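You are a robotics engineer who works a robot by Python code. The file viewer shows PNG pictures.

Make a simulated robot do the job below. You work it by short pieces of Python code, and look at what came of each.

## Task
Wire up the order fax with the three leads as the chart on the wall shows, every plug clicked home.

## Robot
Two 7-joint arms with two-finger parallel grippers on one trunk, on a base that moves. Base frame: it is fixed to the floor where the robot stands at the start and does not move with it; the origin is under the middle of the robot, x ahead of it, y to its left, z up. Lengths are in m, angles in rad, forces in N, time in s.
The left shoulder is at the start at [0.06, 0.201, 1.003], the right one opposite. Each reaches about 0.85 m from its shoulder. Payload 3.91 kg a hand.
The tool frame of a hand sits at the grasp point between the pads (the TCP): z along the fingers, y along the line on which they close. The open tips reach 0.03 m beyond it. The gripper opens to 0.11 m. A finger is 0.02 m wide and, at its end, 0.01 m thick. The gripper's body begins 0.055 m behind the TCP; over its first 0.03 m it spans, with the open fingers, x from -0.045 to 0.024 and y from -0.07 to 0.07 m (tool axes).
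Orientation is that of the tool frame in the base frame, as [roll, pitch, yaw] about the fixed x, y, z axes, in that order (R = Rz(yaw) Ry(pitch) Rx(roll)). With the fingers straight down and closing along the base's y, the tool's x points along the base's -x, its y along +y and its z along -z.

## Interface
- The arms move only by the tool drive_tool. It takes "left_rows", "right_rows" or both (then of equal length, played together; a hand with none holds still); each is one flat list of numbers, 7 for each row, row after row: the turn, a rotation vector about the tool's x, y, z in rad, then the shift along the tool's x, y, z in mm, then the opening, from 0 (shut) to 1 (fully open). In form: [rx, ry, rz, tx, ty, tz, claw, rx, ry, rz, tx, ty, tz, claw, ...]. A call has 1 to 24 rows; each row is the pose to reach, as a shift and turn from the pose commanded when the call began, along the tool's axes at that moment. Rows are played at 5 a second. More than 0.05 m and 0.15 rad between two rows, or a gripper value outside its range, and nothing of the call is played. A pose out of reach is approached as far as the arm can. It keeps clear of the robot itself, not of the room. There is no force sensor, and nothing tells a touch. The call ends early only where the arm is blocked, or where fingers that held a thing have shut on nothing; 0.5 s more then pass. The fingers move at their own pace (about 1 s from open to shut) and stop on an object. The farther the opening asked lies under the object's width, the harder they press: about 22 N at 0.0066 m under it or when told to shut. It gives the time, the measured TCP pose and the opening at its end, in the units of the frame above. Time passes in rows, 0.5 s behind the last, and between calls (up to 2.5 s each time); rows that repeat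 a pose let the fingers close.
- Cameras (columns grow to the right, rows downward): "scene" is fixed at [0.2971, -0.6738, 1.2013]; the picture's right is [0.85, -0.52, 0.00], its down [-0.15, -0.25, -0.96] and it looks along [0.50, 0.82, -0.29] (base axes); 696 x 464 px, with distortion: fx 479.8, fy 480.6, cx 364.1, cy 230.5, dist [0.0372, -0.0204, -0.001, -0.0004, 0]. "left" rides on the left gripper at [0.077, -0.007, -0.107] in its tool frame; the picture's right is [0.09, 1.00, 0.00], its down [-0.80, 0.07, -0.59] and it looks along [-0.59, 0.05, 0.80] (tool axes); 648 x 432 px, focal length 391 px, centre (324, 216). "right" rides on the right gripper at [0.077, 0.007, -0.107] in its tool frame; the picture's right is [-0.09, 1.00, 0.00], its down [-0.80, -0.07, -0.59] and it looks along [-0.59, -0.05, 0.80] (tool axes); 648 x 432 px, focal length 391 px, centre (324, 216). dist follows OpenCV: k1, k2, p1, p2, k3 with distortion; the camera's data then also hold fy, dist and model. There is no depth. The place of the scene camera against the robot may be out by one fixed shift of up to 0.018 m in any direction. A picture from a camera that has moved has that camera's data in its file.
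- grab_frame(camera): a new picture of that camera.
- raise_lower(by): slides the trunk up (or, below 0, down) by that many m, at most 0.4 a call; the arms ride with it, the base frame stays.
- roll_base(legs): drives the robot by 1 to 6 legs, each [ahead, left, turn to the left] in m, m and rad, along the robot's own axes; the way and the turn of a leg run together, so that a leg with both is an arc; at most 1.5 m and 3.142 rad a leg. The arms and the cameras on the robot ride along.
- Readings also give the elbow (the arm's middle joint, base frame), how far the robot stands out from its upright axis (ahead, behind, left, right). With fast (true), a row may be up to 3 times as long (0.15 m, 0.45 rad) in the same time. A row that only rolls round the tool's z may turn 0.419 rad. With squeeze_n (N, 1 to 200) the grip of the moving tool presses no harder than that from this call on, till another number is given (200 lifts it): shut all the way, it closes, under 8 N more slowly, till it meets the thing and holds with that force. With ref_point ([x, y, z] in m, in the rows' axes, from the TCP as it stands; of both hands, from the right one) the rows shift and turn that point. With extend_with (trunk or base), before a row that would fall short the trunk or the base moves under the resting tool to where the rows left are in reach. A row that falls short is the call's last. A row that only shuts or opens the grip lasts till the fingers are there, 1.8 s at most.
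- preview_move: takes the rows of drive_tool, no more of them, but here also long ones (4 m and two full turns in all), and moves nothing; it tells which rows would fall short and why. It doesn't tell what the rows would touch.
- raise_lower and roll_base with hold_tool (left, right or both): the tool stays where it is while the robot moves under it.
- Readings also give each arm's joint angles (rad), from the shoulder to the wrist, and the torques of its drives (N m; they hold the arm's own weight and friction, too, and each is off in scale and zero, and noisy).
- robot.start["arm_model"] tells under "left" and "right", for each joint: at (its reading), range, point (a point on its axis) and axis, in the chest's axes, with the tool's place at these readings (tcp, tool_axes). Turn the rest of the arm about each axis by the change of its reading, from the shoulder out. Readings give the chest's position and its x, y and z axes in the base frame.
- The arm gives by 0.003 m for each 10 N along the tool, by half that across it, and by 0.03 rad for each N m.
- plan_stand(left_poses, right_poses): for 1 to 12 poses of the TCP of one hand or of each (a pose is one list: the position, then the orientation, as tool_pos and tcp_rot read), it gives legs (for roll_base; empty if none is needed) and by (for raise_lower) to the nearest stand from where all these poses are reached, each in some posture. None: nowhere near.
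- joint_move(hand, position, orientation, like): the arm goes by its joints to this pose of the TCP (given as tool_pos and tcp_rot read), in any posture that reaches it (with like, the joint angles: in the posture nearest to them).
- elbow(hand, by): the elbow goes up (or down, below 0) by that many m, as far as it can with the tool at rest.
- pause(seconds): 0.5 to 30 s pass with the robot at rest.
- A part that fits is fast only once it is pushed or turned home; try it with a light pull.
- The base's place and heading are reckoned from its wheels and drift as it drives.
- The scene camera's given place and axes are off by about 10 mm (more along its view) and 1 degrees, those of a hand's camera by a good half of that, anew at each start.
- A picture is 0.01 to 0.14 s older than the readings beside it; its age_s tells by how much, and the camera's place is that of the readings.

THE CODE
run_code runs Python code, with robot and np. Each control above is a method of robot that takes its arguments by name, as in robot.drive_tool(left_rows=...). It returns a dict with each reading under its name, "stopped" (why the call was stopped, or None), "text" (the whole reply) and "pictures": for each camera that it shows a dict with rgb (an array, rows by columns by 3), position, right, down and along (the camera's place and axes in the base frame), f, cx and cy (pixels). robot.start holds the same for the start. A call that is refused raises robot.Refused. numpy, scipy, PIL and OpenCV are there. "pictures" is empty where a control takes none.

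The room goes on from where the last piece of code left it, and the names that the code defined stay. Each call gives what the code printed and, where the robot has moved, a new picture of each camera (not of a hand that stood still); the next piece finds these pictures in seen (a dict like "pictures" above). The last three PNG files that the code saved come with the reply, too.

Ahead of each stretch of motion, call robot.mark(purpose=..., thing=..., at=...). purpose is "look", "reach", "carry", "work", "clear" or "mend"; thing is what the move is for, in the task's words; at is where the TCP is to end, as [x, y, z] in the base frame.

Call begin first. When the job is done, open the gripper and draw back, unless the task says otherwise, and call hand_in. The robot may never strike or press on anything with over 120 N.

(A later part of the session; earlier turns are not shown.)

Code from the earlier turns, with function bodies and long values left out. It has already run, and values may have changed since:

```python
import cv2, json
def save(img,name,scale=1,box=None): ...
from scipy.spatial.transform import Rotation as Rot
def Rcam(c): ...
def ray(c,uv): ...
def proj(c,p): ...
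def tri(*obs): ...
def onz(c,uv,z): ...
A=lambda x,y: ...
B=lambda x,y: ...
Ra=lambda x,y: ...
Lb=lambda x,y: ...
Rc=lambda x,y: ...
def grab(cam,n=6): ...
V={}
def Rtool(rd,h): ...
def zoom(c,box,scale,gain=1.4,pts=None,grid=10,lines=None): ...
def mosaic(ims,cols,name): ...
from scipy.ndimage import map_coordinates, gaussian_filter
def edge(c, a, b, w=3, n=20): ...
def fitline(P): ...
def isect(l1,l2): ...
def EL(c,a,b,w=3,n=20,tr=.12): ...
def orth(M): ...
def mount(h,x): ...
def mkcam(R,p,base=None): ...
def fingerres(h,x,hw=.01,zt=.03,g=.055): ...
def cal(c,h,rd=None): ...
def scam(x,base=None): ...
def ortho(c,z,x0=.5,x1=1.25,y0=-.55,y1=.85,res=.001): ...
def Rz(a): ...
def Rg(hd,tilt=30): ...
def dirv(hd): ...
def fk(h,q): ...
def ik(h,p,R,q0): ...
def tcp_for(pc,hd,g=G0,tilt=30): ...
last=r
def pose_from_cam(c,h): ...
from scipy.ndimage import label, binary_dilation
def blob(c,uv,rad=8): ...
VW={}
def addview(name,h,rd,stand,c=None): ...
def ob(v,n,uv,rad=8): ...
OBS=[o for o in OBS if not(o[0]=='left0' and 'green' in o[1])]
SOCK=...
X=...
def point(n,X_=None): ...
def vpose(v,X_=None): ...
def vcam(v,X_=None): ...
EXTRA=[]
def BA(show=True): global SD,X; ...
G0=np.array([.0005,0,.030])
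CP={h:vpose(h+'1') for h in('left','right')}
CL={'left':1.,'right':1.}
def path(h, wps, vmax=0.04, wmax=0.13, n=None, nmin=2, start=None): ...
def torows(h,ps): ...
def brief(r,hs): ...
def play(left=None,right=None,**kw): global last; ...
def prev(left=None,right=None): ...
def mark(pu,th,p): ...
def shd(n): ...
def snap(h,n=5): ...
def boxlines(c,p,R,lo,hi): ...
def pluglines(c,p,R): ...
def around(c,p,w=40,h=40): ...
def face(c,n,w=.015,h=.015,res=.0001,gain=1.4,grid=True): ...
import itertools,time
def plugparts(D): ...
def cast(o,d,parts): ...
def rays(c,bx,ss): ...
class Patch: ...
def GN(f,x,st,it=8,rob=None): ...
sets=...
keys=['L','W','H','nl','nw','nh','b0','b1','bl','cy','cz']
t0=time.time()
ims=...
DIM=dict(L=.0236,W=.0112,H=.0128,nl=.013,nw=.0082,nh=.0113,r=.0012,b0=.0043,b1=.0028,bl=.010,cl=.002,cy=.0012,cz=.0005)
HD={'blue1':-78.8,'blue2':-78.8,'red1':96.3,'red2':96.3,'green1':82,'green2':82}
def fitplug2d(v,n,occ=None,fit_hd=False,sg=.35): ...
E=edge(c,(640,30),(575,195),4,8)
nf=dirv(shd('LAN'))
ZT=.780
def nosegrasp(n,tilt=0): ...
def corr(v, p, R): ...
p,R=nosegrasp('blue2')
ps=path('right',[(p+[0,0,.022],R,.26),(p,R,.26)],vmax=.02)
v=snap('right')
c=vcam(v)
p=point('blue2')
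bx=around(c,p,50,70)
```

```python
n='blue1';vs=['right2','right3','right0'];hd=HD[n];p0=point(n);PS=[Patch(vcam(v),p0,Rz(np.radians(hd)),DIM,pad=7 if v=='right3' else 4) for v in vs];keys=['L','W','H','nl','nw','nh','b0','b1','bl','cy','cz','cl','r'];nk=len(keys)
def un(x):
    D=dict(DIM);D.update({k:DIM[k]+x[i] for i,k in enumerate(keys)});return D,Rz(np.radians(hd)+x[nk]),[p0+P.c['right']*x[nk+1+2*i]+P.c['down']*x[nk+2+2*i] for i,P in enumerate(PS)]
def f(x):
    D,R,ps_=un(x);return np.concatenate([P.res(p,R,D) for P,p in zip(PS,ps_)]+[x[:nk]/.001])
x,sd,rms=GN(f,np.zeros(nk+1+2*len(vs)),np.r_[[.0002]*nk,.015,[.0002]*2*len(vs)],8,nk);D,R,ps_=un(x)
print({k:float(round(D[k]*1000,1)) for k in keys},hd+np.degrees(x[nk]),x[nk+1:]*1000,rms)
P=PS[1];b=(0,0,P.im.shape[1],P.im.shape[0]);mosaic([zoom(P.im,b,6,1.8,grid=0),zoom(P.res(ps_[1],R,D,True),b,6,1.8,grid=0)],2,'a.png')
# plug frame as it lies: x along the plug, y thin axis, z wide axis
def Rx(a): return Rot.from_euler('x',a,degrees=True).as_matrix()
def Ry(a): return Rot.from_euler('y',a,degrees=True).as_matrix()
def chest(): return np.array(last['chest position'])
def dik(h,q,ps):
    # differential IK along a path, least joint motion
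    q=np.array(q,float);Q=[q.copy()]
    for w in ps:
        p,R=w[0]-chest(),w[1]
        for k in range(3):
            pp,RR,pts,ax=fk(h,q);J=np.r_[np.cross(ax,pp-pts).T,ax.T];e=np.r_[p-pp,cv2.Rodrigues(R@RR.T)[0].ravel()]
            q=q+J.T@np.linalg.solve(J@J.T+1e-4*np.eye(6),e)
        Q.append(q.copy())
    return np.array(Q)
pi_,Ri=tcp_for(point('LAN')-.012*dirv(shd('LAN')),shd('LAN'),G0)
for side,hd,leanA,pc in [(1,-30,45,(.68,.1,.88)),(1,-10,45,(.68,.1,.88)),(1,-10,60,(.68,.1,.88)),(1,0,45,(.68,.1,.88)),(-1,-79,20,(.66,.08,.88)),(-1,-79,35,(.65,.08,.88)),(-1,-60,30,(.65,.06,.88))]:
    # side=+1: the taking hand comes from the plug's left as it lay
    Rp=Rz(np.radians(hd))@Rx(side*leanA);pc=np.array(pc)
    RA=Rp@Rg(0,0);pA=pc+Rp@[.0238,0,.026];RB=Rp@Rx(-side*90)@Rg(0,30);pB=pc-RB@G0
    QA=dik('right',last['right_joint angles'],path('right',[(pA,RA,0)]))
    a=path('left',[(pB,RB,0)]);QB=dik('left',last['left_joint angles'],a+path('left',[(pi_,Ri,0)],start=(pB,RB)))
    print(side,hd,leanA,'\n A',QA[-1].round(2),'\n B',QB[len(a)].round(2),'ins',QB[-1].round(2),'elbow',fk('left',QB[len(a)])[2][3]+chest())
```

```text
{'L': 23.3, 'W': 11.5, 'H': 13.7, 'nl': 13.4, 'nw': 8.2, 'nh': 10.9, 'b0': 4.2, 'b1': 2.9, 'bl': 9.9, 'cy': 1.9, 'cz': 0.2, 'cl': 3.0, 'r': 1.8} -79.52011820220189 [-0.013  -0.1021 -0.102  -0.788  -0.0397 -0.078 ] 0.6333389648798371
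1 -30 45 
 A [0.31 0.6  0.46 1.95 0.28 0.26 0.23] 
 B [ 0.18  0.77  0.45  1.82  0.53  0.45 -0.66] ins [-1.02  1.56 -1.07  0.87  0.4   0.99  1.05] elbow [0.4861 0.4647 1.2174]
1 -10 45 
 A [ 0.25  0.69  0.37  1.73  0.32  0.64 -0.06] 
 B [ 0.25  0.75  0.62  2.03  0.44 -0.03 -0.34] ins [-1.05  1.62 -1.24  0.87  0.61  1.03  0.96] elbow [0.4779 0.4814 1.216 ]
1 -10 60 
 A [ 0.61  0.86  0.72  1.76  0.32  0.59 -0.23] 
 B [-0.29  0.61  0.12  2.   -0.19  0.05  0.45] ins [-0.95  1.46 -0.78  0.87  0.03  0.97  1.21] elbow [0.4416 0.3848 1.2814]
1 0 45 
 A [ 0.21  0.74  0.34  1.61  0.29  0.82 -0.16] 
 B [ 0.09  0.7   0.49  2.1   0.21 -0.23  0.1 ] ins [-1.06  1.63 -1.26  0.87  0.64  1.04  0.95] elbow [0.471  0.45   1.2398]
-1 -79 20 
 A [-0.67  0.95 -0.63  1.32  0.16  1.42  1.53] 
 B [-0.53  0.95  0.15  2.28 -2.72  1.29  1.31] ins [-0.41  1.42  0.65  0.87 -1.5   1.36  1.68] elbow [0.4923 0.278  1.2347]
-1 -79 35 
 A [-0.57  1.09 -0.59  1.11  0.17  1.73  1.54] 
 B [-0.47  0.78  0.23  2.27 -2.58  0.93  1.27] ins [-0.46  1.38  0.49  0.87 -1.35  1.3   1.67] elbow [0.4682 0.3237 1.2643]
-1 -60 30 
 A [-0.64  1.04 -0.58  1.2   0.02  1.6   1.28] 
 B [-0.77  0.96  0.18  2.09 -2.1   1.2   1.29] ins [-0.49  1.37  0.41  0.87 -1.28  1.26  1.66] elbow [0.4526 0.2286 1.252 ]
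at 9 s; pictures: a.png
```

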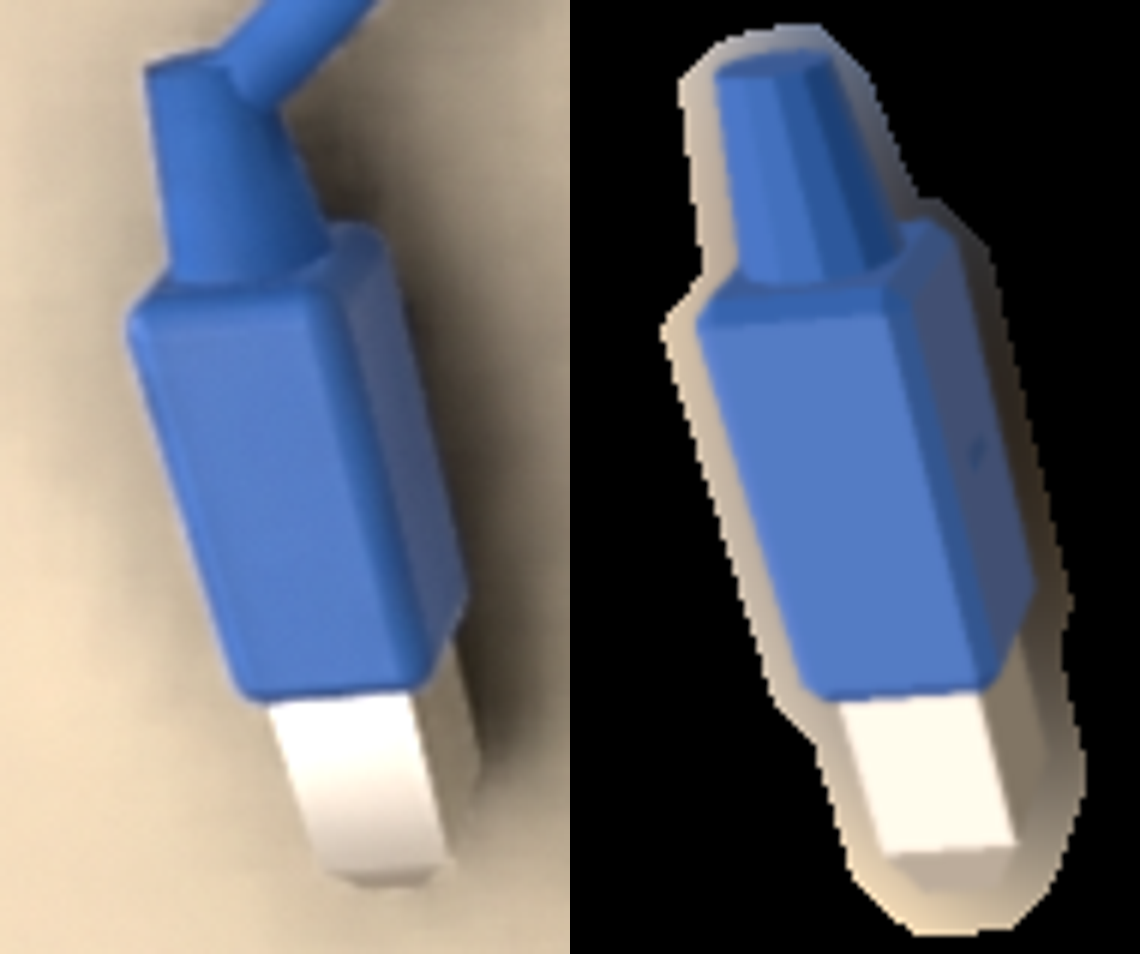

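```python
DIM=dict(L=.0234,W=.0114,H=.0134,nl=.0133,nw=.0082,nh=.011,r=.0016,b0=.0042,b1=.0029,bl=.010,cl=.003,cy=.0019,cz=.0002)
GB=[((-.026,-.06,-.085),(.024,.06,-.05)),((-.046,-.03,-.105),(-.02,.03,-.058)),((-.03,-.055,-.11),(.03,.055,-.085)),((-.04,-.04,-.25),(.04,.04,-.11)),((.03,-.03,-.15),(.112,.03,-.098))]
def boxpts(lo,hi,st=.012):
    g=np.stack(np.meshgrid(*[np.linspace(a,b,max(2,int((b-a)/st)+2)) for a,b in zip(lo,hi)]),-1).reshape(-1,3);return g[((g==lo)|(g==hi)).any(1)]
GP=np.concatenate([boxpts(np.array(a),np.array(b)) for a,b in GB])
def boxsd(P,lo,hi):
    q=np.maximum(np.array(lo)-P,P-np.array(hi));return np.linalg.norm(np.maximum(q,0),axis=1)+np.minimum(q.max(1),0)
DEV={'fax':[((0,-.15,0),(.22,.15,.122)),((.13,-.115,0),(.22,.115,.22))],'ex':[((0,-.112,0),(.135,.112,.245))],'ph':[((0,-.05,0),(.18,.11,.085)),((0,.05,0),(.18,.11,.112))],'hub':[((0,-.1,0),(.13,.1,.085))]}
def clear(ps):
    out={}
    for w in ps:
        P=w[0]+GP@w[1].T;out['table']=min(out.get('table',9),P[:,2].min()-ZT)
        for d,bs in DEV.items():
            Q=(P-[X[d][0],X[d][1],ZT])@Rz(X[d][2])
            for lo,hi in bs: out[d]=min(out.get(d,9),boxsd(Q,lo,hi).min())
    return {k:round(float(v),3) for k,v in out.items() if v<.1}
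def hh(a,b):
    P=(a[0]+GP@a[1].T-b[0])@b[1];return round(float(min(boxsd(P,lo,hi).min() for lo,hi in GB)),3)
for hd,leanA,pc in [(-40,45,(.64,.06,.85)),(-35,50,(.645,.06,.85)),(-30,50,(.65,.06,.85))]:
    Rp=Rz(np.radians(hd))@Rx(leanA);pc=np.array(pc)
    RA=Rp@Rg(0,0);pA=pc+Rp@[.0238,0,.026];RB=Rp@Rx(-90)@Rg(0,30);pB=pc-RB@G0
    a=path('right',[(CP['right'][0]+[0,0,.025],CP['right'][1],0),(pA,RA,0)]);b=path('left',[(pB-RB[:,2]*.09,RB,.3),(pB,RB,.3)])
    print(hd,clear(a),clear(b),min(hh(w,a[-1]) for w in b),dik('right',last['right_joint angles'],a)[-1].round(2),dik('left',last['left_joint angles'],b)[-1].round(2))
```

```text
-40 {'table': 0.081, 'fax': 0.07} {'table': 0.068, 'fax': 0.036} 0.032 [ 0.56  0.58  0.61  2.19  0.12 -0.    0.38] [ 0.06  0.86  0.38  1.82  0.61  0.48 -0.83]
-35 {'table': 0.073, 'fax': 0.07} {'table': 0.076, 'fax': 0.051} 0.032 [0.75 0.69 0.77 2.15 0.11 0.05 0.21] [ 0.03  0.82  0.39  1.88  0.57  0.33 -0.74]
-30 {'table': 0.073, 'fax': 0.07} {'table': 0.076, 'fax': 0.056} 0.032 [0.73 0.7  0.74 2.08 0.22 0.17 0.04] [ 0.04  0.81  0.42  1.91  0.61  0.23 -0.72]
at 9 s; pictures: none, as the robot has not moved
```

```python
Rp=Rz(np.radians(-30))@Ry(10)@Rx(48);pc=np.array([.65,.06,.85])
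RA=Rp@Rg(0,0);pA=pc+Rp@[.0238,0,.026];RB=Rp@Rx(-90)@Rg(0,30);pB=pc-RB@G0
b=path('left',[(pB-RB[:,2]*.10,RB,.3),(pB-RB[:,2]*.04,RB,.3)]);a=path('right',[(CP['right'][0]+[0,0,.025],CP['right'][1],0),(pA,RA,0)],n=len(b))
print(len(b),clear(a),clear(b),min(hh(x,y) for x,y in zip(a,b)));prev(left=b,right=a)
mark('carry','plug of the blue lead',pA)
r=play(left=b,right=a);va=snap('right');vb=snap('left')
```

```text
12 {'table': 0.068, 'fax': 0.07} {'fax': 0.049} 0.07
every row is in reach
t 12.5 stopped: None chest z 1.0022
left pos [0.6476, 0.1086, 0.9013] meas-cmd mm [-0.1  0.2  0.7] rot [ 0.001 -0.002  0.004] gap 0.0328 
  q [-0.014, 0.693, 0.319, 1.843, 0.389, 0.508, -0.34] tq [-5.38, -12.93, 3.56, -4.42, 0.36, 0.11, 0.16] elbow [0.4728, 0.4278, 1.2473]
right pos [0.6628, 0.0294, 0.8645] meas-cmd mm [-0.5 -0.6  1.5] rot [ 0.    -0.001 -0.002] gap 0.007 
  q [0.552, 0.661, 0.529, 1.99, 0.489, 0.377, -0.052] tq [-4.59, -11.57, 4.04, -2.24, 0.42, 0.04, 0.02] elbow [0.4305, -0.258, 1.2149]
["left joints allow a turn about the tool's z of: [3.84, -3.84]", "right joints allow a turn about the tool's z of: [3.665, -4.363]"]
view right4 avg-cmd [-0.4  0.1  0.4] [-0.0005 -0.0027 -0.0027]
view left5 avg-cmd [-0.   0.4 -0.1] [ 0.0013 -0.0015  0.0039]
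at 13 s; pictures: scene, right, left
```

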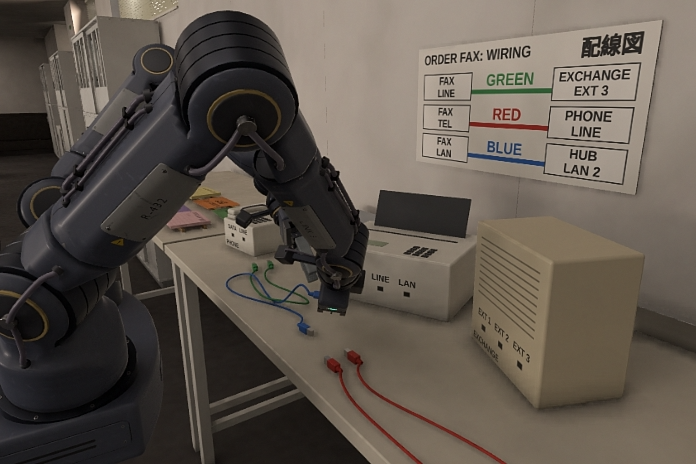

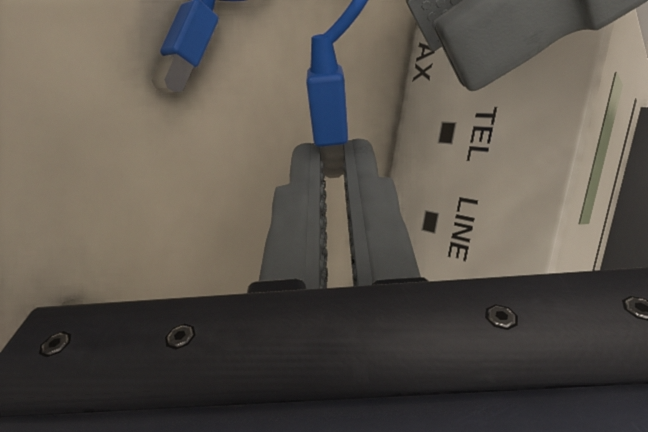

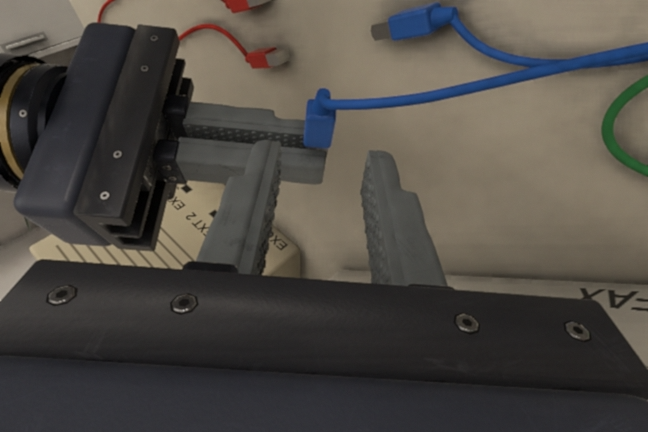

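```python
def fingers(p,R,gap):
    N=np.r_[np.eye(3),-np.eye(3)]@R.T;out=[];g=gap/2+.0003
    for sy in(1,-1):
        for (z0,z1,th) in((0,.0303,.0105),(-.06,.004,.015)):
            lo=np.array([-.0102,min(sy*g,sy*(g+th)),z0]);hi=np.array([.0102,max(sy*g,sy*(g+th)),z1]);out.append((N,np.r_[hi,-lo]+N@p))
    return out
def vf(v): return fingers(*vpose(v),V[v]['rd'][VW[v]['h']+'_finger_gap'])
rv=lambda x:cv2.Rodrigues(np.array(x,float))[0]
def fitplug(vs,p0,R0_,occ,sp=.003,sr=.08,slack=.0007,name='a.png',rounds=2):
    # one pose from one or more views; each view may shift by slack in its picture plane
    x=np.zeros(6+2*len(vs));cs=[vcam(v) for v in vs]
    def un(x): return [p0+R0_@x[:3]+c['right']*x[6+2*i]+c['down']*x[7+2*i] for i,c in enumerate(cs)],R0_@rv(x[3:6])
    sg=np.r_[np.ones(3)*sp,np.ones(3)*sr,[slack]*2*len(vs)]/3
    for k in range(rounds):
        ps_,R=un(x);PS=[Patch(c,p,R,DIM,occ,pad=9 if k==0 else 6) for c,p in zip(cs,ps_)]
        def f(x):
            ps_,R=un(x);return np.concatenate([P.res(p,R,DIM) for P,p in zip(PS,ps_)]+[x/sg])
        x,sd,rms=GN(f,x,np.r_[[.0002]*3,[.015]*3,[.0002]*2*len(vs)],8,len(x))
    ps_,R=un(x);print('fit dp',(x[:3]*1000).round(2),'drot deg',np.degrees(x[3:6]).round(1),'slack',(x[6:]*1000).round(2),'sd',(sd[:3]*3000).round(2),np.degrees(sd[3:6]*3).round(1),'rms %.2f'%rms)
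    ims=[]
    for c,p,P in zip(cs,ps_,PS):
        b=(P.bx[0]-8,P.bx[1]-4,P.bx[2]+8,P.bx[3]+4);k=min(560/(b[3]-b[1]),420/(b[2]-b[0]));ims+=[zoom(c,b,k,grid=0),zoom(c,b,k,lines=pluglines(c,p,R),grid=0)]
    if name: mosaic(ims,4,name)
    return ps_,R
ob('right4','TEL',(447,132),18);ob('right4','LINE',(430,222),18);fitplug2d('right3','blue1');fitplug2d('left5','red2');BA(['zs','zp','fax','blue1','vleft5','vright4'])
pa,Ra_=vpose(va);Rp=Ra_@Rg(0,0).T;pc=pa-Rp@[.0245,0,.0255]
ps_,Rp=fitplug([va,vb],pc,Rp,vf(va)+vf(vb),sr=[.015,.05,.015])
```

```text
right3 blue1 [-0.1015 -0.7906] -79.58939513570664 0.59
left5 red2 [-0.313   1.1298] 96.45026088019317 0.49
zs [0.8207] [0.0005]
zp [0.7859] [0.0005]
fax [0.7987 0.0908 0.5163] [0.0005 0.0004 0.0026]
blue1 [0.621  0.0713] [0.0003 0.0004]
vright4 [ 0.     -0.0003 -0.0001 -0.0001 -0.0002  0.0002] [0.0017 0.0017 0.0017 0.0004 0.0004 0.0004]
vleft5 [ 0.0008  0.0004 -0.0005 -0.0002  0.0001 -0.0003] [0.0016 0.0018 0.0017 0.0004 0.0005 0.0004]
chi2 30.511761098021164 90
fit dp [ 0.74 -0.32  0.04] drot deg [0.  0.4 0.5] slack [ 0.08 -0.94 -0.1  -0.39] sd [0.09 0.2  0.11] [0.2 0.2 0.1] rms 0.70
at 13 s; pictures: a.png
```

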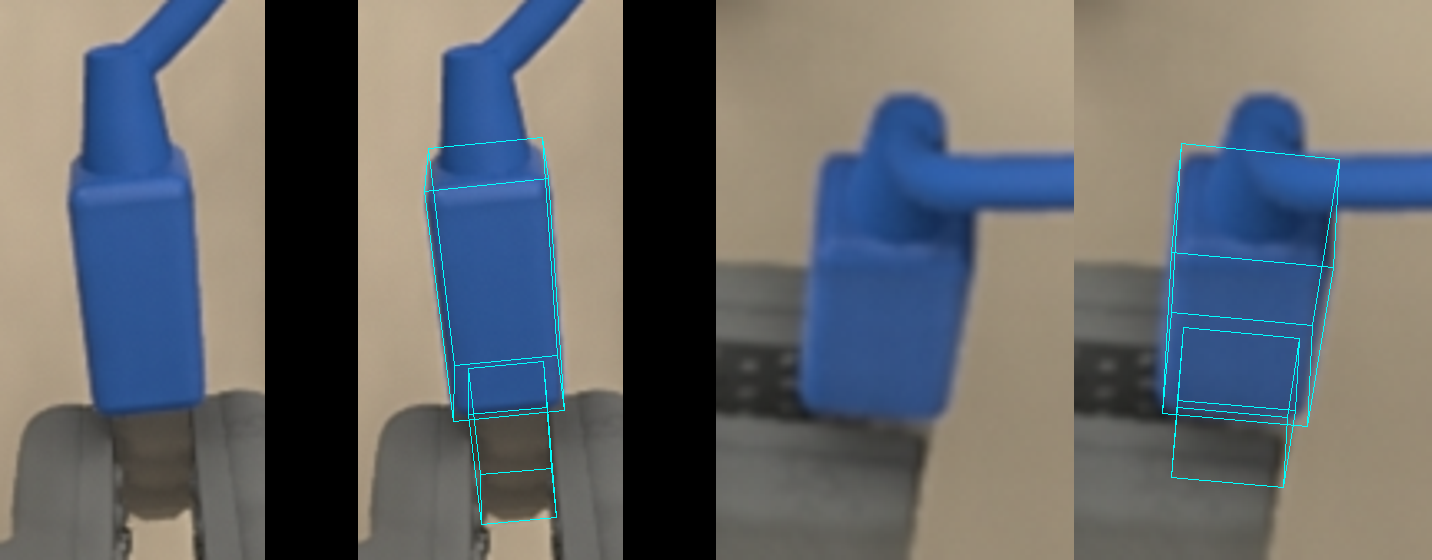

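```python
DIM['H']=.0138
GB0=np.array([-.0036,0,.0257])
pc=np.mean(ps_,0);RB=Rp@Rx(-90)@Rg(0,30);pB=pc-RB@GB0
p,R=corr(vb,pB,RB)
ps=path('left',[(p,R,.24)],vmax=.02);ps.append((p,R,0.))
mark('reach','plug of the blue lead',p)
r=play(left=ps);va=snap('right');vb=snap('left')
ps_,Rp=fitplug([va,vb],pc,Rp,vf(va)+vf(vb),sp=.001,sr=.015)
mosaic([zoom(V[va],(270,10,420,190),4),zoom(V[vb],(250,70,400,250),4)],2,'b.png')
```

```text
t 14.4 stopped: None chest z 1.0022
left pos [0.644, 0.0779, 0.8684] meas-cmd mm [-0.6  0.4 -0.2] rot [ 0.     0.001 -0.001] gap 0.013 
  q [-0.047, 0.805, 0.335, 1.836, 0.396, 0.393, -0.354] tq [-5.1, -13.34, 3.63, -4.04, 0.25, -0.01, 0.13] elbow [0.4966, 0.408, 1.2261]
["left joints allow a turn about the tool's z of: [3.84, -4.014]"]
view right6 avg-cmd [-0.4  0.3  0.3] [-0.0001 -0.0025 -0.0026]
view left7 avg-cmd [-0.8  0.4  0.2] [-0.0012  0.0003 -0.0016]
fit dp [-0.32 -0.12 -0.19] drot deg [ 0.3  1.1 -0.2] slack [ 0.33 -0.36 -0.37  0.21] sd [0.13 0.2  0.16] [0.4 0.3 0.2] rms 0.73
at 14 s; pictures: scene, left, a.png, b.png
```

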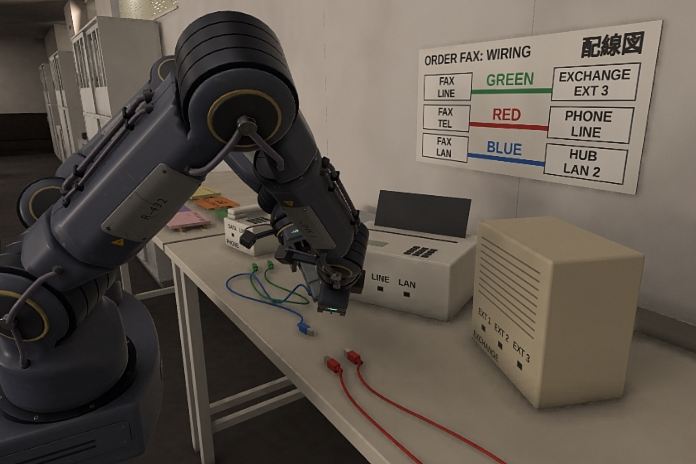

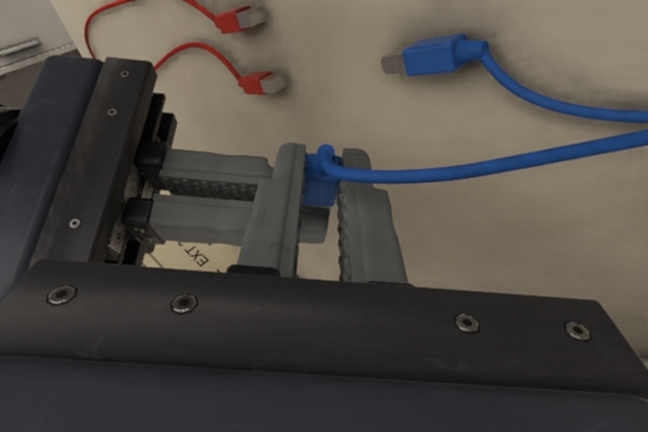

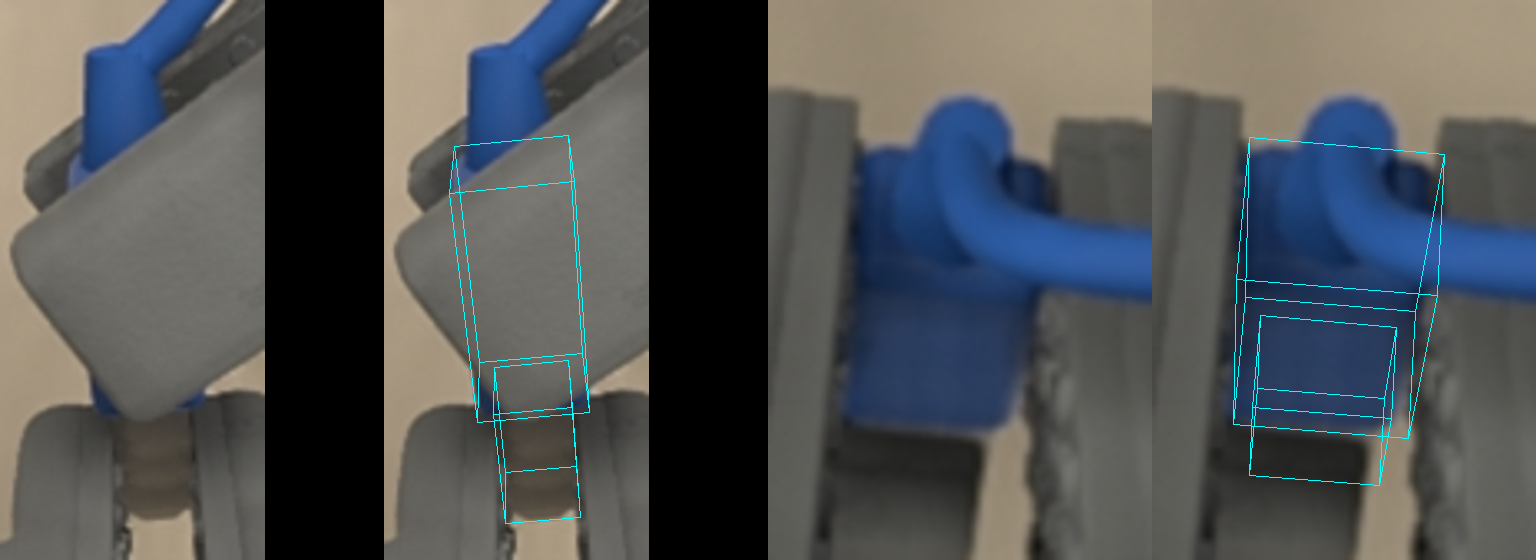

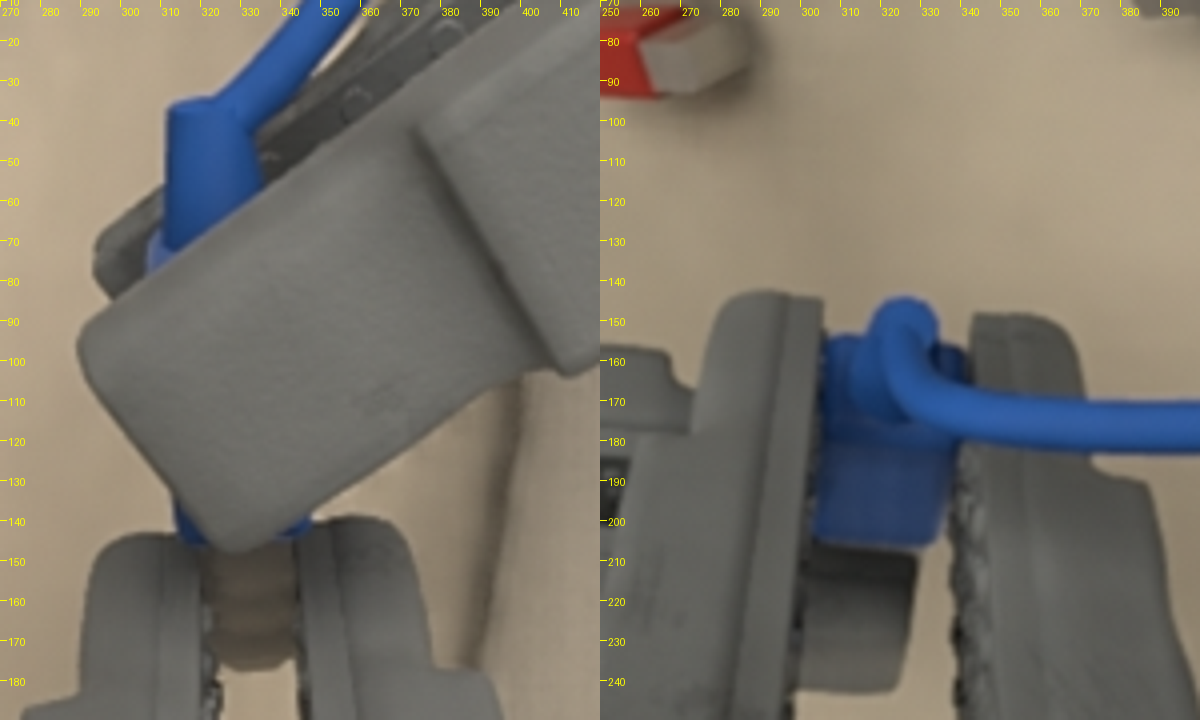

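```python
def inhand(vb,pc,Rp,side):
    pb,Rb=vpose(vb);g=Rb.T@(pc-pb);Rq=Rb.T@Rp;print('in hand',g*1000,np.degrees(Rot.from_matrix((Rg(0,30).T@Rx(side*90)).T@Rq).as_rotvec()));return g,Rq
g,Rq=inhand(vb,ps_[1],Rp,1)
Rq=Rg(0,30).T@Rx(90)
TIP=DIM['L']/2+DIM['nl']
def inspose(n,g,Rq,side,stand):
    # tool pose with the nose's tip 'stand' before the face
    Rp=Rz(np.radians(shd(n)))@Rx(side*90);R=Rp@Rq.T;return point(n)-Rp[:,0]*(TIP+stand)-R@g,R
def pad(a,b):
    n=max(len(a),len(b));return a+[a[-1]]*(n-len(a)),b+[b[-1]]*(n-len(b))
def hold(h,n,c=None): return [(CP[h][0],CP[h][1],CL[h] if c is None else c)]*n
pI,RI=inspose('LAN',g,Rq,1,.012)
pa,Ra_=CP['right'];CL['right']=.25
Rpark=Rz(np.radians(30))@Ry(10)@Rx(42)@Rg(0,30)
a=hold('right',1)+path('right',[(pa-Ra_[:,2]*.04+Rp[:,0]*.004,Ra_,.28),(np.array([.66,-.19,.93]),Rpark,.3)])
b=hold('left',4)+path('left',[(pI-dirv(shd('LAN'))*.03+[0,0,.005],RI,0),(pI,RI,0)])
a,b=pad(a,b);print(len(a),clear(a),clear(b),[hh(x,y) for x,y in zip(a,b)]);prev(left=b,right=a)
```

```text
in hand [-3.9121  0.5671 25.8683] [ 0.4521  1.3252 -0.0426]
16 {'table': 0.068, 'ex': 0.1} {'table': 0.08, 'fax': 0.044, 'ex': 0.085} [0.029, 0.039, 0.066, 0.097, 0.116, 0.128, 0.139, 0.152, 0.161, 0.157, 0.145, 0.132, 0.112, 0.084, 0.074, 0.081]
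every row is in reach
at 14 s; pictures: scene
```

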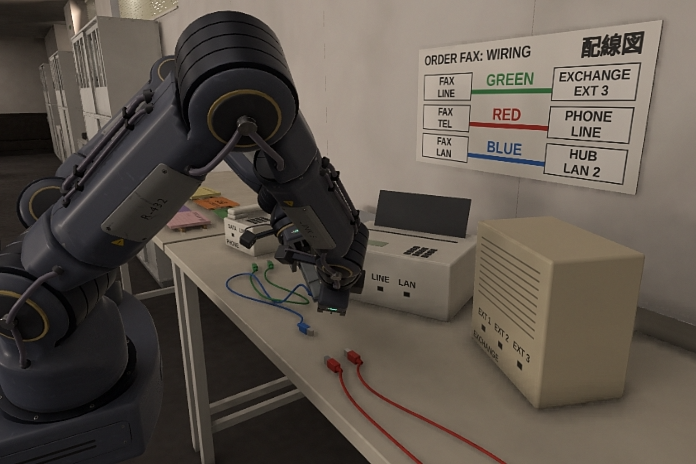

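```python
mark('carry','plug of the blue lead to FAX LAN',pI)
r=play(right=a[:1]);assert r['right_finger_gap']>.02
r=play(left=b[1:],right=a[1:]);va=snap('right');vb=snap('left')
def socklines(c,n):
    return boxlines(c,point(n),Rz(np.radians(shd(n))),(0,-.0066,-.00485),(1e-6,.0066,.00485))
pb,Rb=vpose(vb);ims=[]
for v,w in((vb,60),(va,30)):
    c=vcam(v);bx=around(c,pb+Rb@g+(Rb@Rq)[:,0]*.015,w,w);ims+=[zoom(c,bx,360/w,lines=socklines(c,'LAN'))]
mosaic(ims,2,'a.png')
```

```text
t 15.2 stopped: None chest z 1.0022
right pos [0.6633, 0.0303, 0.8645] meas-cmd mm [0.  0.3 1.5] rot [ 0.001  0.001 -0.002] gap 0.027 
  q [0.553, 0.66, 0.529, 1.991, 0.489, 0.38, -0.052] tq [-4.34, -11.92, 3.78, -2.73, 0.36, 0.18, -0.01] elbow [0.426, -0.2558, 1.2157]
["right joints allow a turn about the tool's z of: [3.665, -4.363]"]
t 19.3 stopped: None chest z 1.0016
left pos [0.7818, 0.0111, 0.8415] meas-cmd mm [-0.3 -0.9  0.3] rot [ 0.001 -0.002  0.002] gap 0.013 
  q [-1.077, 1.518, -0.99, 0.956, 0.305, 0.951, 1.122] tq [-5.2, -19.0, -4.24, -4.75, -0.42, -0.21, 0.09] elbow [0.4144, 0.0677, 1.1206]
right pos [0.661, -0.1901, 0.9287] meas-cmd mm [ 1.  -0.1 -1.3] rot [-0.001  0.002 -0.003] gap 0.0339 
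  q [0.864, 0.585, 0.531, 1.459, 0.119, 1.293, -0.702] tq [-4.37, -14.1, 3.45, -4.28, 0.69, 0.15, 0.03] elbow [0.3724, -0.2933, 1.2163]
["left joints allow a turn about the tool's z of: [4.712, -2.094]", "right joints allow a turn about the tool's z of: [4.014, -3.142]"]
view right8 avg-cmd [ 0.7 -0.3 -1.7] [-0.0006  0.0012 -0.0014]
view left9 avg-cmd [ 0.1 -1.1  0.1] [ 0.001  -0.0027  0.0016]
at 19 s; pictures: scene, right, left, a.png
```

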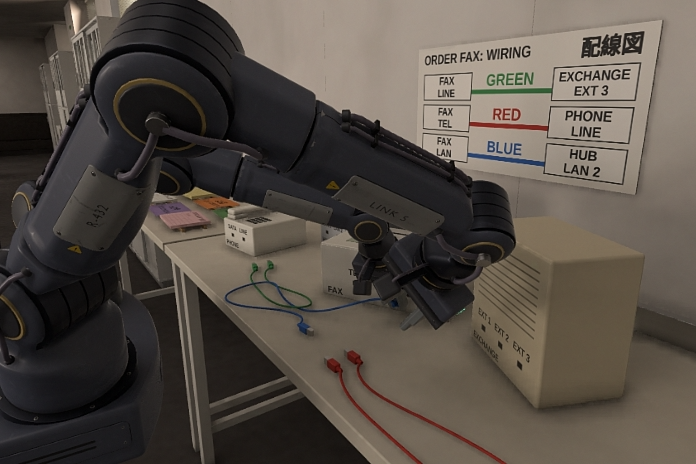

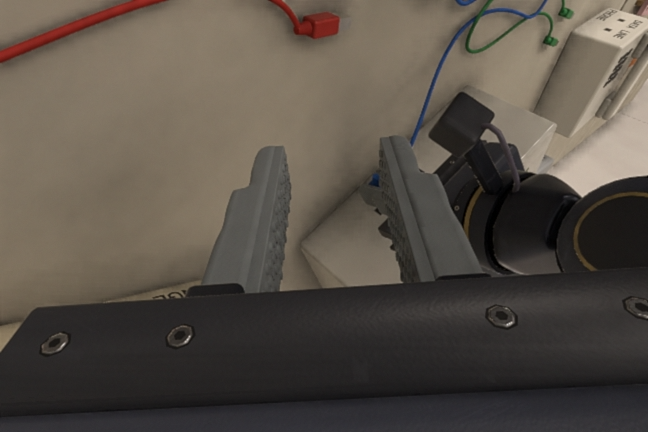

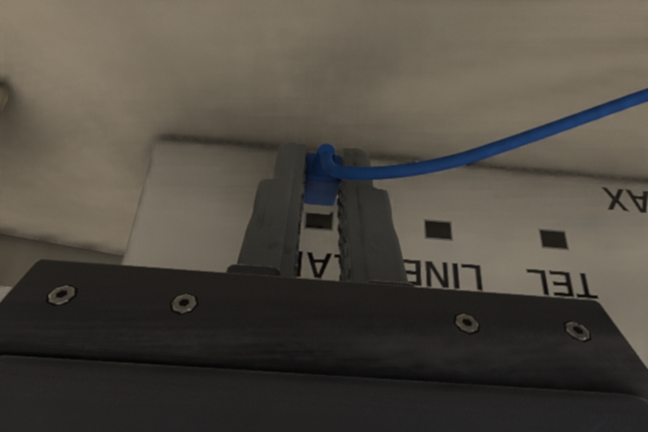

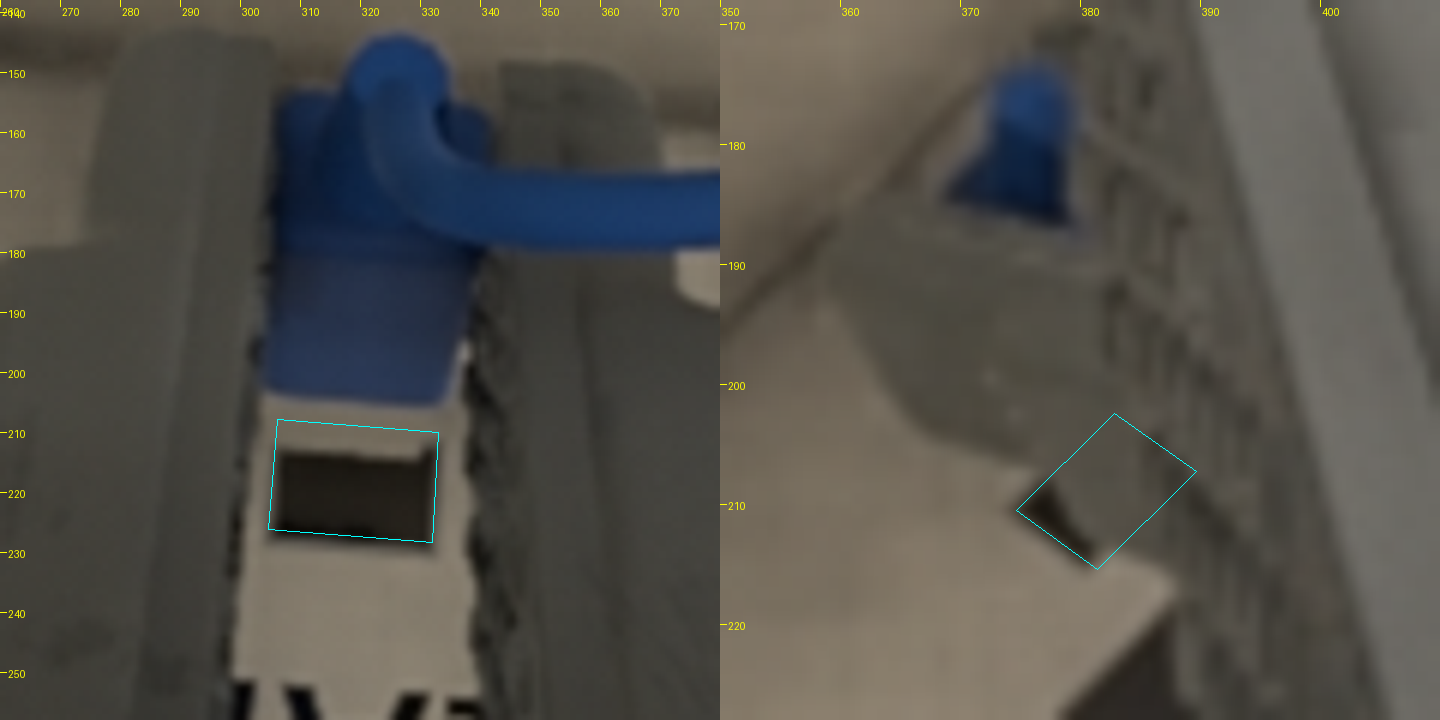

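```python
SW,SH=.0132,.0098
def sockedges(c,n,z0=-.003,z1=.003):
    # rectified profiles: left, right, top, bottom edges (m, relative to the predicted centre; +y is left)
    p=point(n);a=X[SOCK[n][0]][2];l=np.array([-np.sin(a),np.cos(a),0]);g=c['rgb'].mean(2)
    def samp(U,Z):
        uv=proj(c,p+U.reshape(-1,1)*l+Z.reshape(-1,1)*[0,0,1]);return map_coordinates(g,[uv[:,1]-.5,uv[:,0]-.5],order=1).reshape(U.shape)
    out=[];t=np.arange(-.0022,.0022,.00005)
    for ax,sg,e in((0,1,SW/2),(0,-1,SW/2),(1,1,SH/2),(1,-1,SH/2)):
        T,O=np.meshgrid(sg*(e+t),np.linspace(z0,z1,12) if ax==0 else np.linspace(-.0045,.0045,20))
        pr=(samp(T,O) if ax==0 else samp(O,T)).mean(0);d=pr[10:]-pr[:-10];tm=t[5:-5];i=d.argmax();w=np.clip(d-.3*d[i],0,None)*(abs(tm-tm[i])<.001)
        out.append(sg*(e+(w@tm)/w.sum()))
    return np.array(out),p,l
def obsock(v,n,part=False):
    c=vcam(v);e,p,l=sockedges(c,n,*((.001,.0036) if part else(-.003,.003)))
    y=(e[0]+e[1])/2;z=e[2]-SH/2 if part else (e[2]+e[3])/2
    print(v,n,'off y,z',round(y*1000,2),round(z*1000,2),'size',((e[0]-e[1])*1000).round(2),((e[2]-e[3])*1000).round(2))
    OBS[:]=[o for o in OBS if not(o[0]==v and o[1]==n)];OBS.append((v,n,proj(c,p+y*l+[0,0,z]),.2))
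for v in('right4',vb):
    for n in('LINE','TEL'): obsock(v,n)
obsock(vb,'LAN',True)
BA(['zs','fax','v'+vb,'mleft','sp'])
pb,Rb=vpose(vb)
ps_,Rp=fitplug([vb],pb+Rb@g,Rb@Rq,vf(vb),sp=[.0001,.0005,.0005],sr=[.005,.005,.005],slack=.00002)
def report(n,pc,Rp,side):
    Rs=Rz(np.radians(shd(n)));print('tip vs socket (along,left,up) mm',(Rs.T@(pc+Rp[:,0]*TIP-point(n))*1000).round(2),'rot deg',np.degrees(Rot.from_matrix(Rs.T@Rp@Rx(-side*90)).as_rotvec()).round(2))
report('LAN',ps_[0],Rp,1);report('LAN',pb+Rb@g,Rb@Rq,1);inhand(vb,ps_[0],Rp,1)
c=vcam(vb);bx=(295,190,345,235)
mosaic([zoom(c,bx,14,2.2),zoom(c,bx,14,2.2,lines=socklines(c,'LAN')+pluglines(c,ps_[0],Rp))],2,'b.png')
```

```text
right4 LINE off y,z 0.08 -0.07 size 13.24 9.26
right4 TEL off y,z -0.19 -0.01 size 13.23 9.24
left9 LINE off y,z -0.77 1.04 size 13.07 9.21
left9 TEL off y,z -1.45 1.04 size 13.1 9.26
left9 LAN off y,z 0.12 0.65 size 12.91 8.56
mleft [ 0.0027 -0.0025 -0.0109  0.0002  0.0014 -0.0004] [0.0013 0.0014 0.001  0.0001 0.0002 0.0002]
sp [0.0596] [0.0001]
zs [0.8208] [0.0004]
fax [0.799  0.0911 0.5158] [0.0004 0.0003 0.0023]
vleft9 [-0.0011 -0.0002  0.0013 -0.0008 -0.0004 -0.0001] [0.0014 0.0017 0.0016 0.0004 0.0004 0.0003]
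chi2 43.83596433221507 96
fit dp [ 0.02 -0.16  0.44] drot deg [0. 0. 0.] slack [-0. -0.] sd [0.09 0.07 0.09] [0.3 0.2 0.2] rms 0.53
tip vs socket (along,left,up) mm [-13.77  -1.52  -0.05] rot deg [-0.07 -0.17  0.23]
tip vs socket (along,left,up) mm [-13.79  -1.09   0.1 ] rot deg [-0.09 -0.14  0.2 ]
in hand [-3.8457  0.1259 26.0189] [0.0161 0.0329 0.0276]
at 19 s; pictures: a.png, b.png
```

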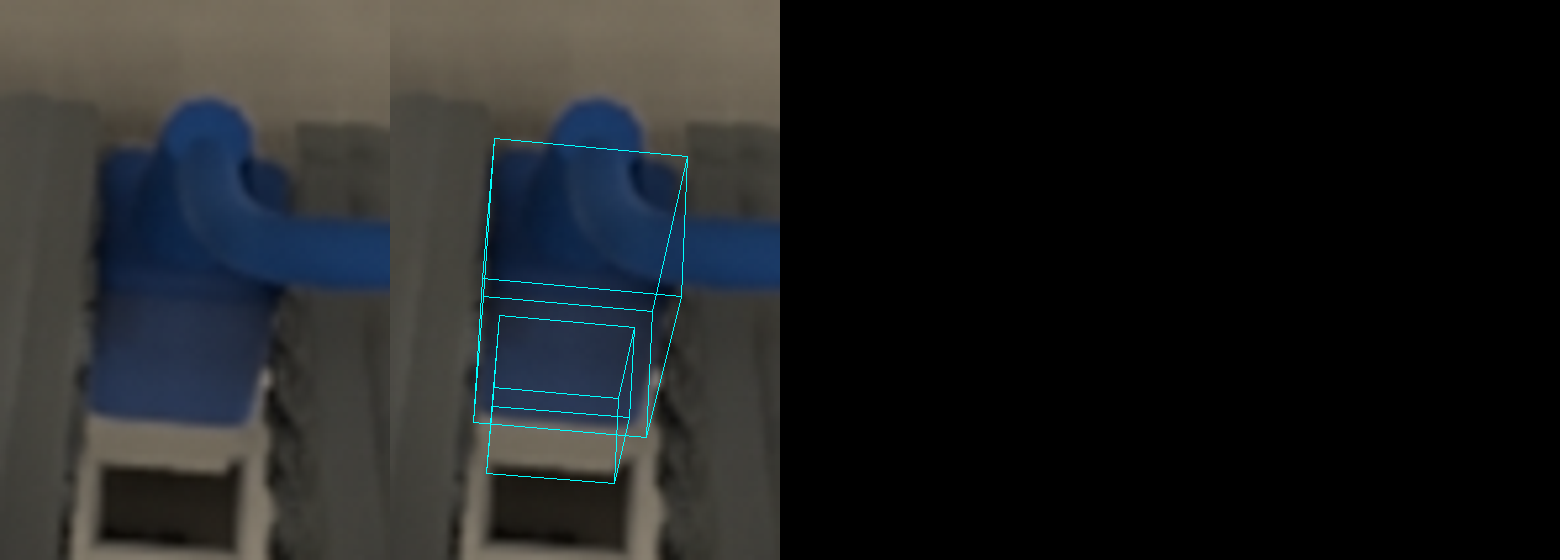

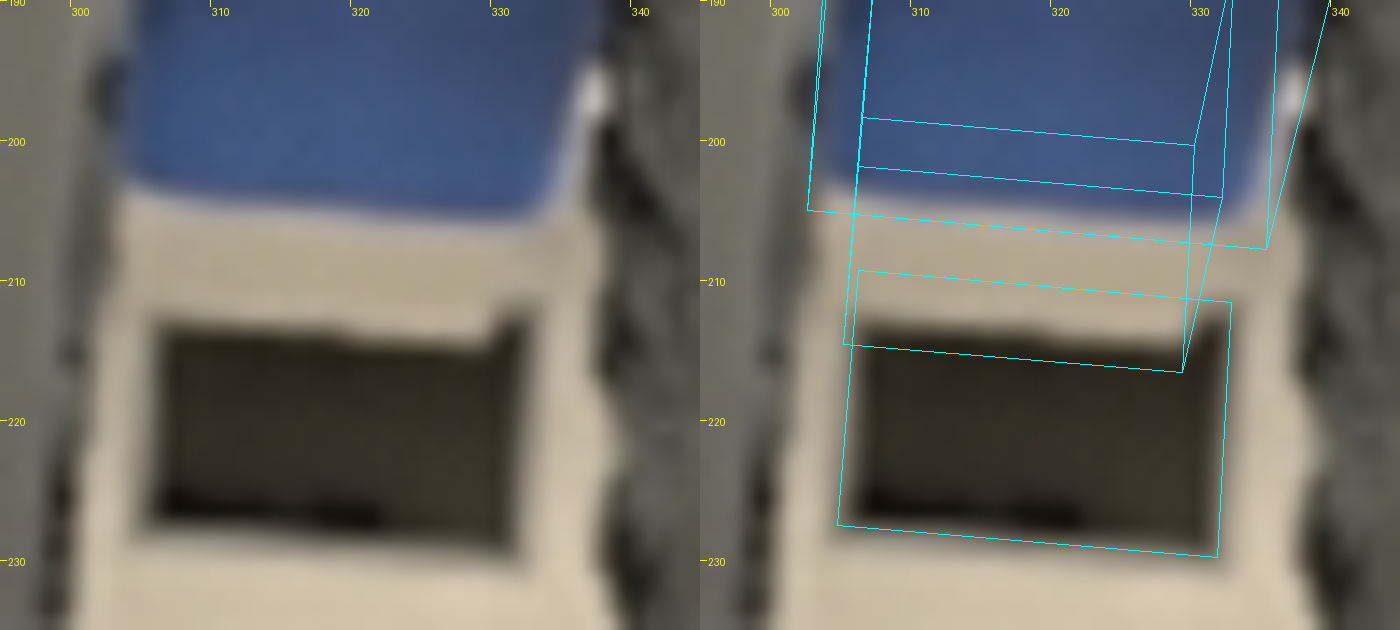

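```python
SW,SH=.01315,.00925
obsock(vb,'LAN',True)
g=Rb.T@(ps_[0]-pb)
for fix in(True,False):
    EXTRA[:]=[lambda Y:(Y['sp']-.06)/.00001] if fix else []
    BA(['zs','zp','fax','v'+vb,'sp']);pb,Rb=vpose(vb);report('LAN',pb+Rb@g,Rb@Rq,1)
```

```text
left9 LAN off y,z 0.1 0.23 size 13.0 7.93
sp [0.06] [0.]
zs [0.8203] [0.0003]
zp [0.7856] [0.0004]
fax [0.7997 0.0914 0.5178] [0.0003 0.0003 0.0023]
vleft9 [-0.0002  0.0005  0.0011 -0.0009 -0.0011 -0.0003] [0.0014 0.0017 0.0016 0.0004 0.0003 0.0003]
chi2 52.386710860139424 97
tip vs socket (along,left,up) mm [-15.    -1.55   0.23] rot deg [-0.02 -0.13  0.08]
sp [0.0596] [0.0001]
zs [0.8208] [0.0004]
zp [0.786] [0.0004]
fax [0.799  0.0911 0.5167] [0.0004 0.0003 0.0023]
vleft9 [-0.0001  0.0004  0.001  -0.0009 -0.0005 -0.0002] [0.0014 0.0017 0.0016 0.0004 0.0004 0.0003]
chi2 41.59978281115513 96
tip vs socket (along,left,up) mm [-13.95  -1.52  -0.22] rot deg [-0.02 -0.14  0.13]
at 19 s; pictures: none, as the robot has not moved
```

```python
def step(h,n,d,rows=3,claw=None,lead=True,rot=None):
    Rs=Rz(np.radians(shd(n)));p,R=CP[h];d=np.array(d)/1000;ps=[]
    for k in range(1,rows+1):
        f=k/rows;fl=min(1,f*2) if lead else f
        ps.append((p+Rs@(d*[f,fl,fl]),R,CL[h] if claw is None else claw))
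    return play(**{h:ps})
mark('work','plug of the blue lead into FAX LAN',inspose('LAN',g,Rq,1,-.013)[0])
r=step('left','LAN',[12,1.5,0],3);vb=snap('left')
for n in('LINE','TEL'): obsock(vb,n)
BA(['fax','v'+vb]);pb,Rb=vpose(vb);report('LAN',pb+Rb@g,Rb@Rq,1)
c=vcam(vb);bx=(295,190,345,235)
mosaic([zoom(c,bx,14,2.2),zoom(c,bx,14,2.2,lines=socklines(c,'LAN')+pluglines(c,pb+Rb@g,Rb@Rq))],2,'b.png')
```

```text
t 20.3 stopped: None chest z 1.0016
left pos [0.7902, 0.0174, 0.8418] meas-cmd mm [-1.6 -1.9  0.6] rot [-0.    -0.001  0.002] gap 0.013 
  q [-1.052, 1.515, -0.99, 0.942, 0.302, 0.948, 1.107] tq [-5.29, -18.39, -4.49, -4.95, -0.49, -0.16, 0.14] elbow [0.4207, 0.0713, 1.1202]
["left joints allow a turn about the tool's z of: [4.538, -2.094]"]
view left10 avg-cmd [-1.  -2.1  0.7] [ 0.0005 -0.0021  0.0015]
left10 LINE off y,z -1.24 -0.13 size 13.12 9.19
left10 TEL off y,z -1.36 -0.16 size 13.13 9.22
fax [0.7994 0.0909 0.5167] [0.0003 0.0003 0.0022]
vleft10 [ 0.0004  0.0002  0.0005 -0.0005  0.0005  0.0001] [0.0015 0.0017 0.0016 0.0003 0.0004 0.0003]
chi2 45.150667122089054 100
tip vs socket (along,left,up) mm [-2.75  0.62  0.82] rot deg [-0.01 -0.12  0.09]
at 20 s; pictures: scene, left, b.png
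```

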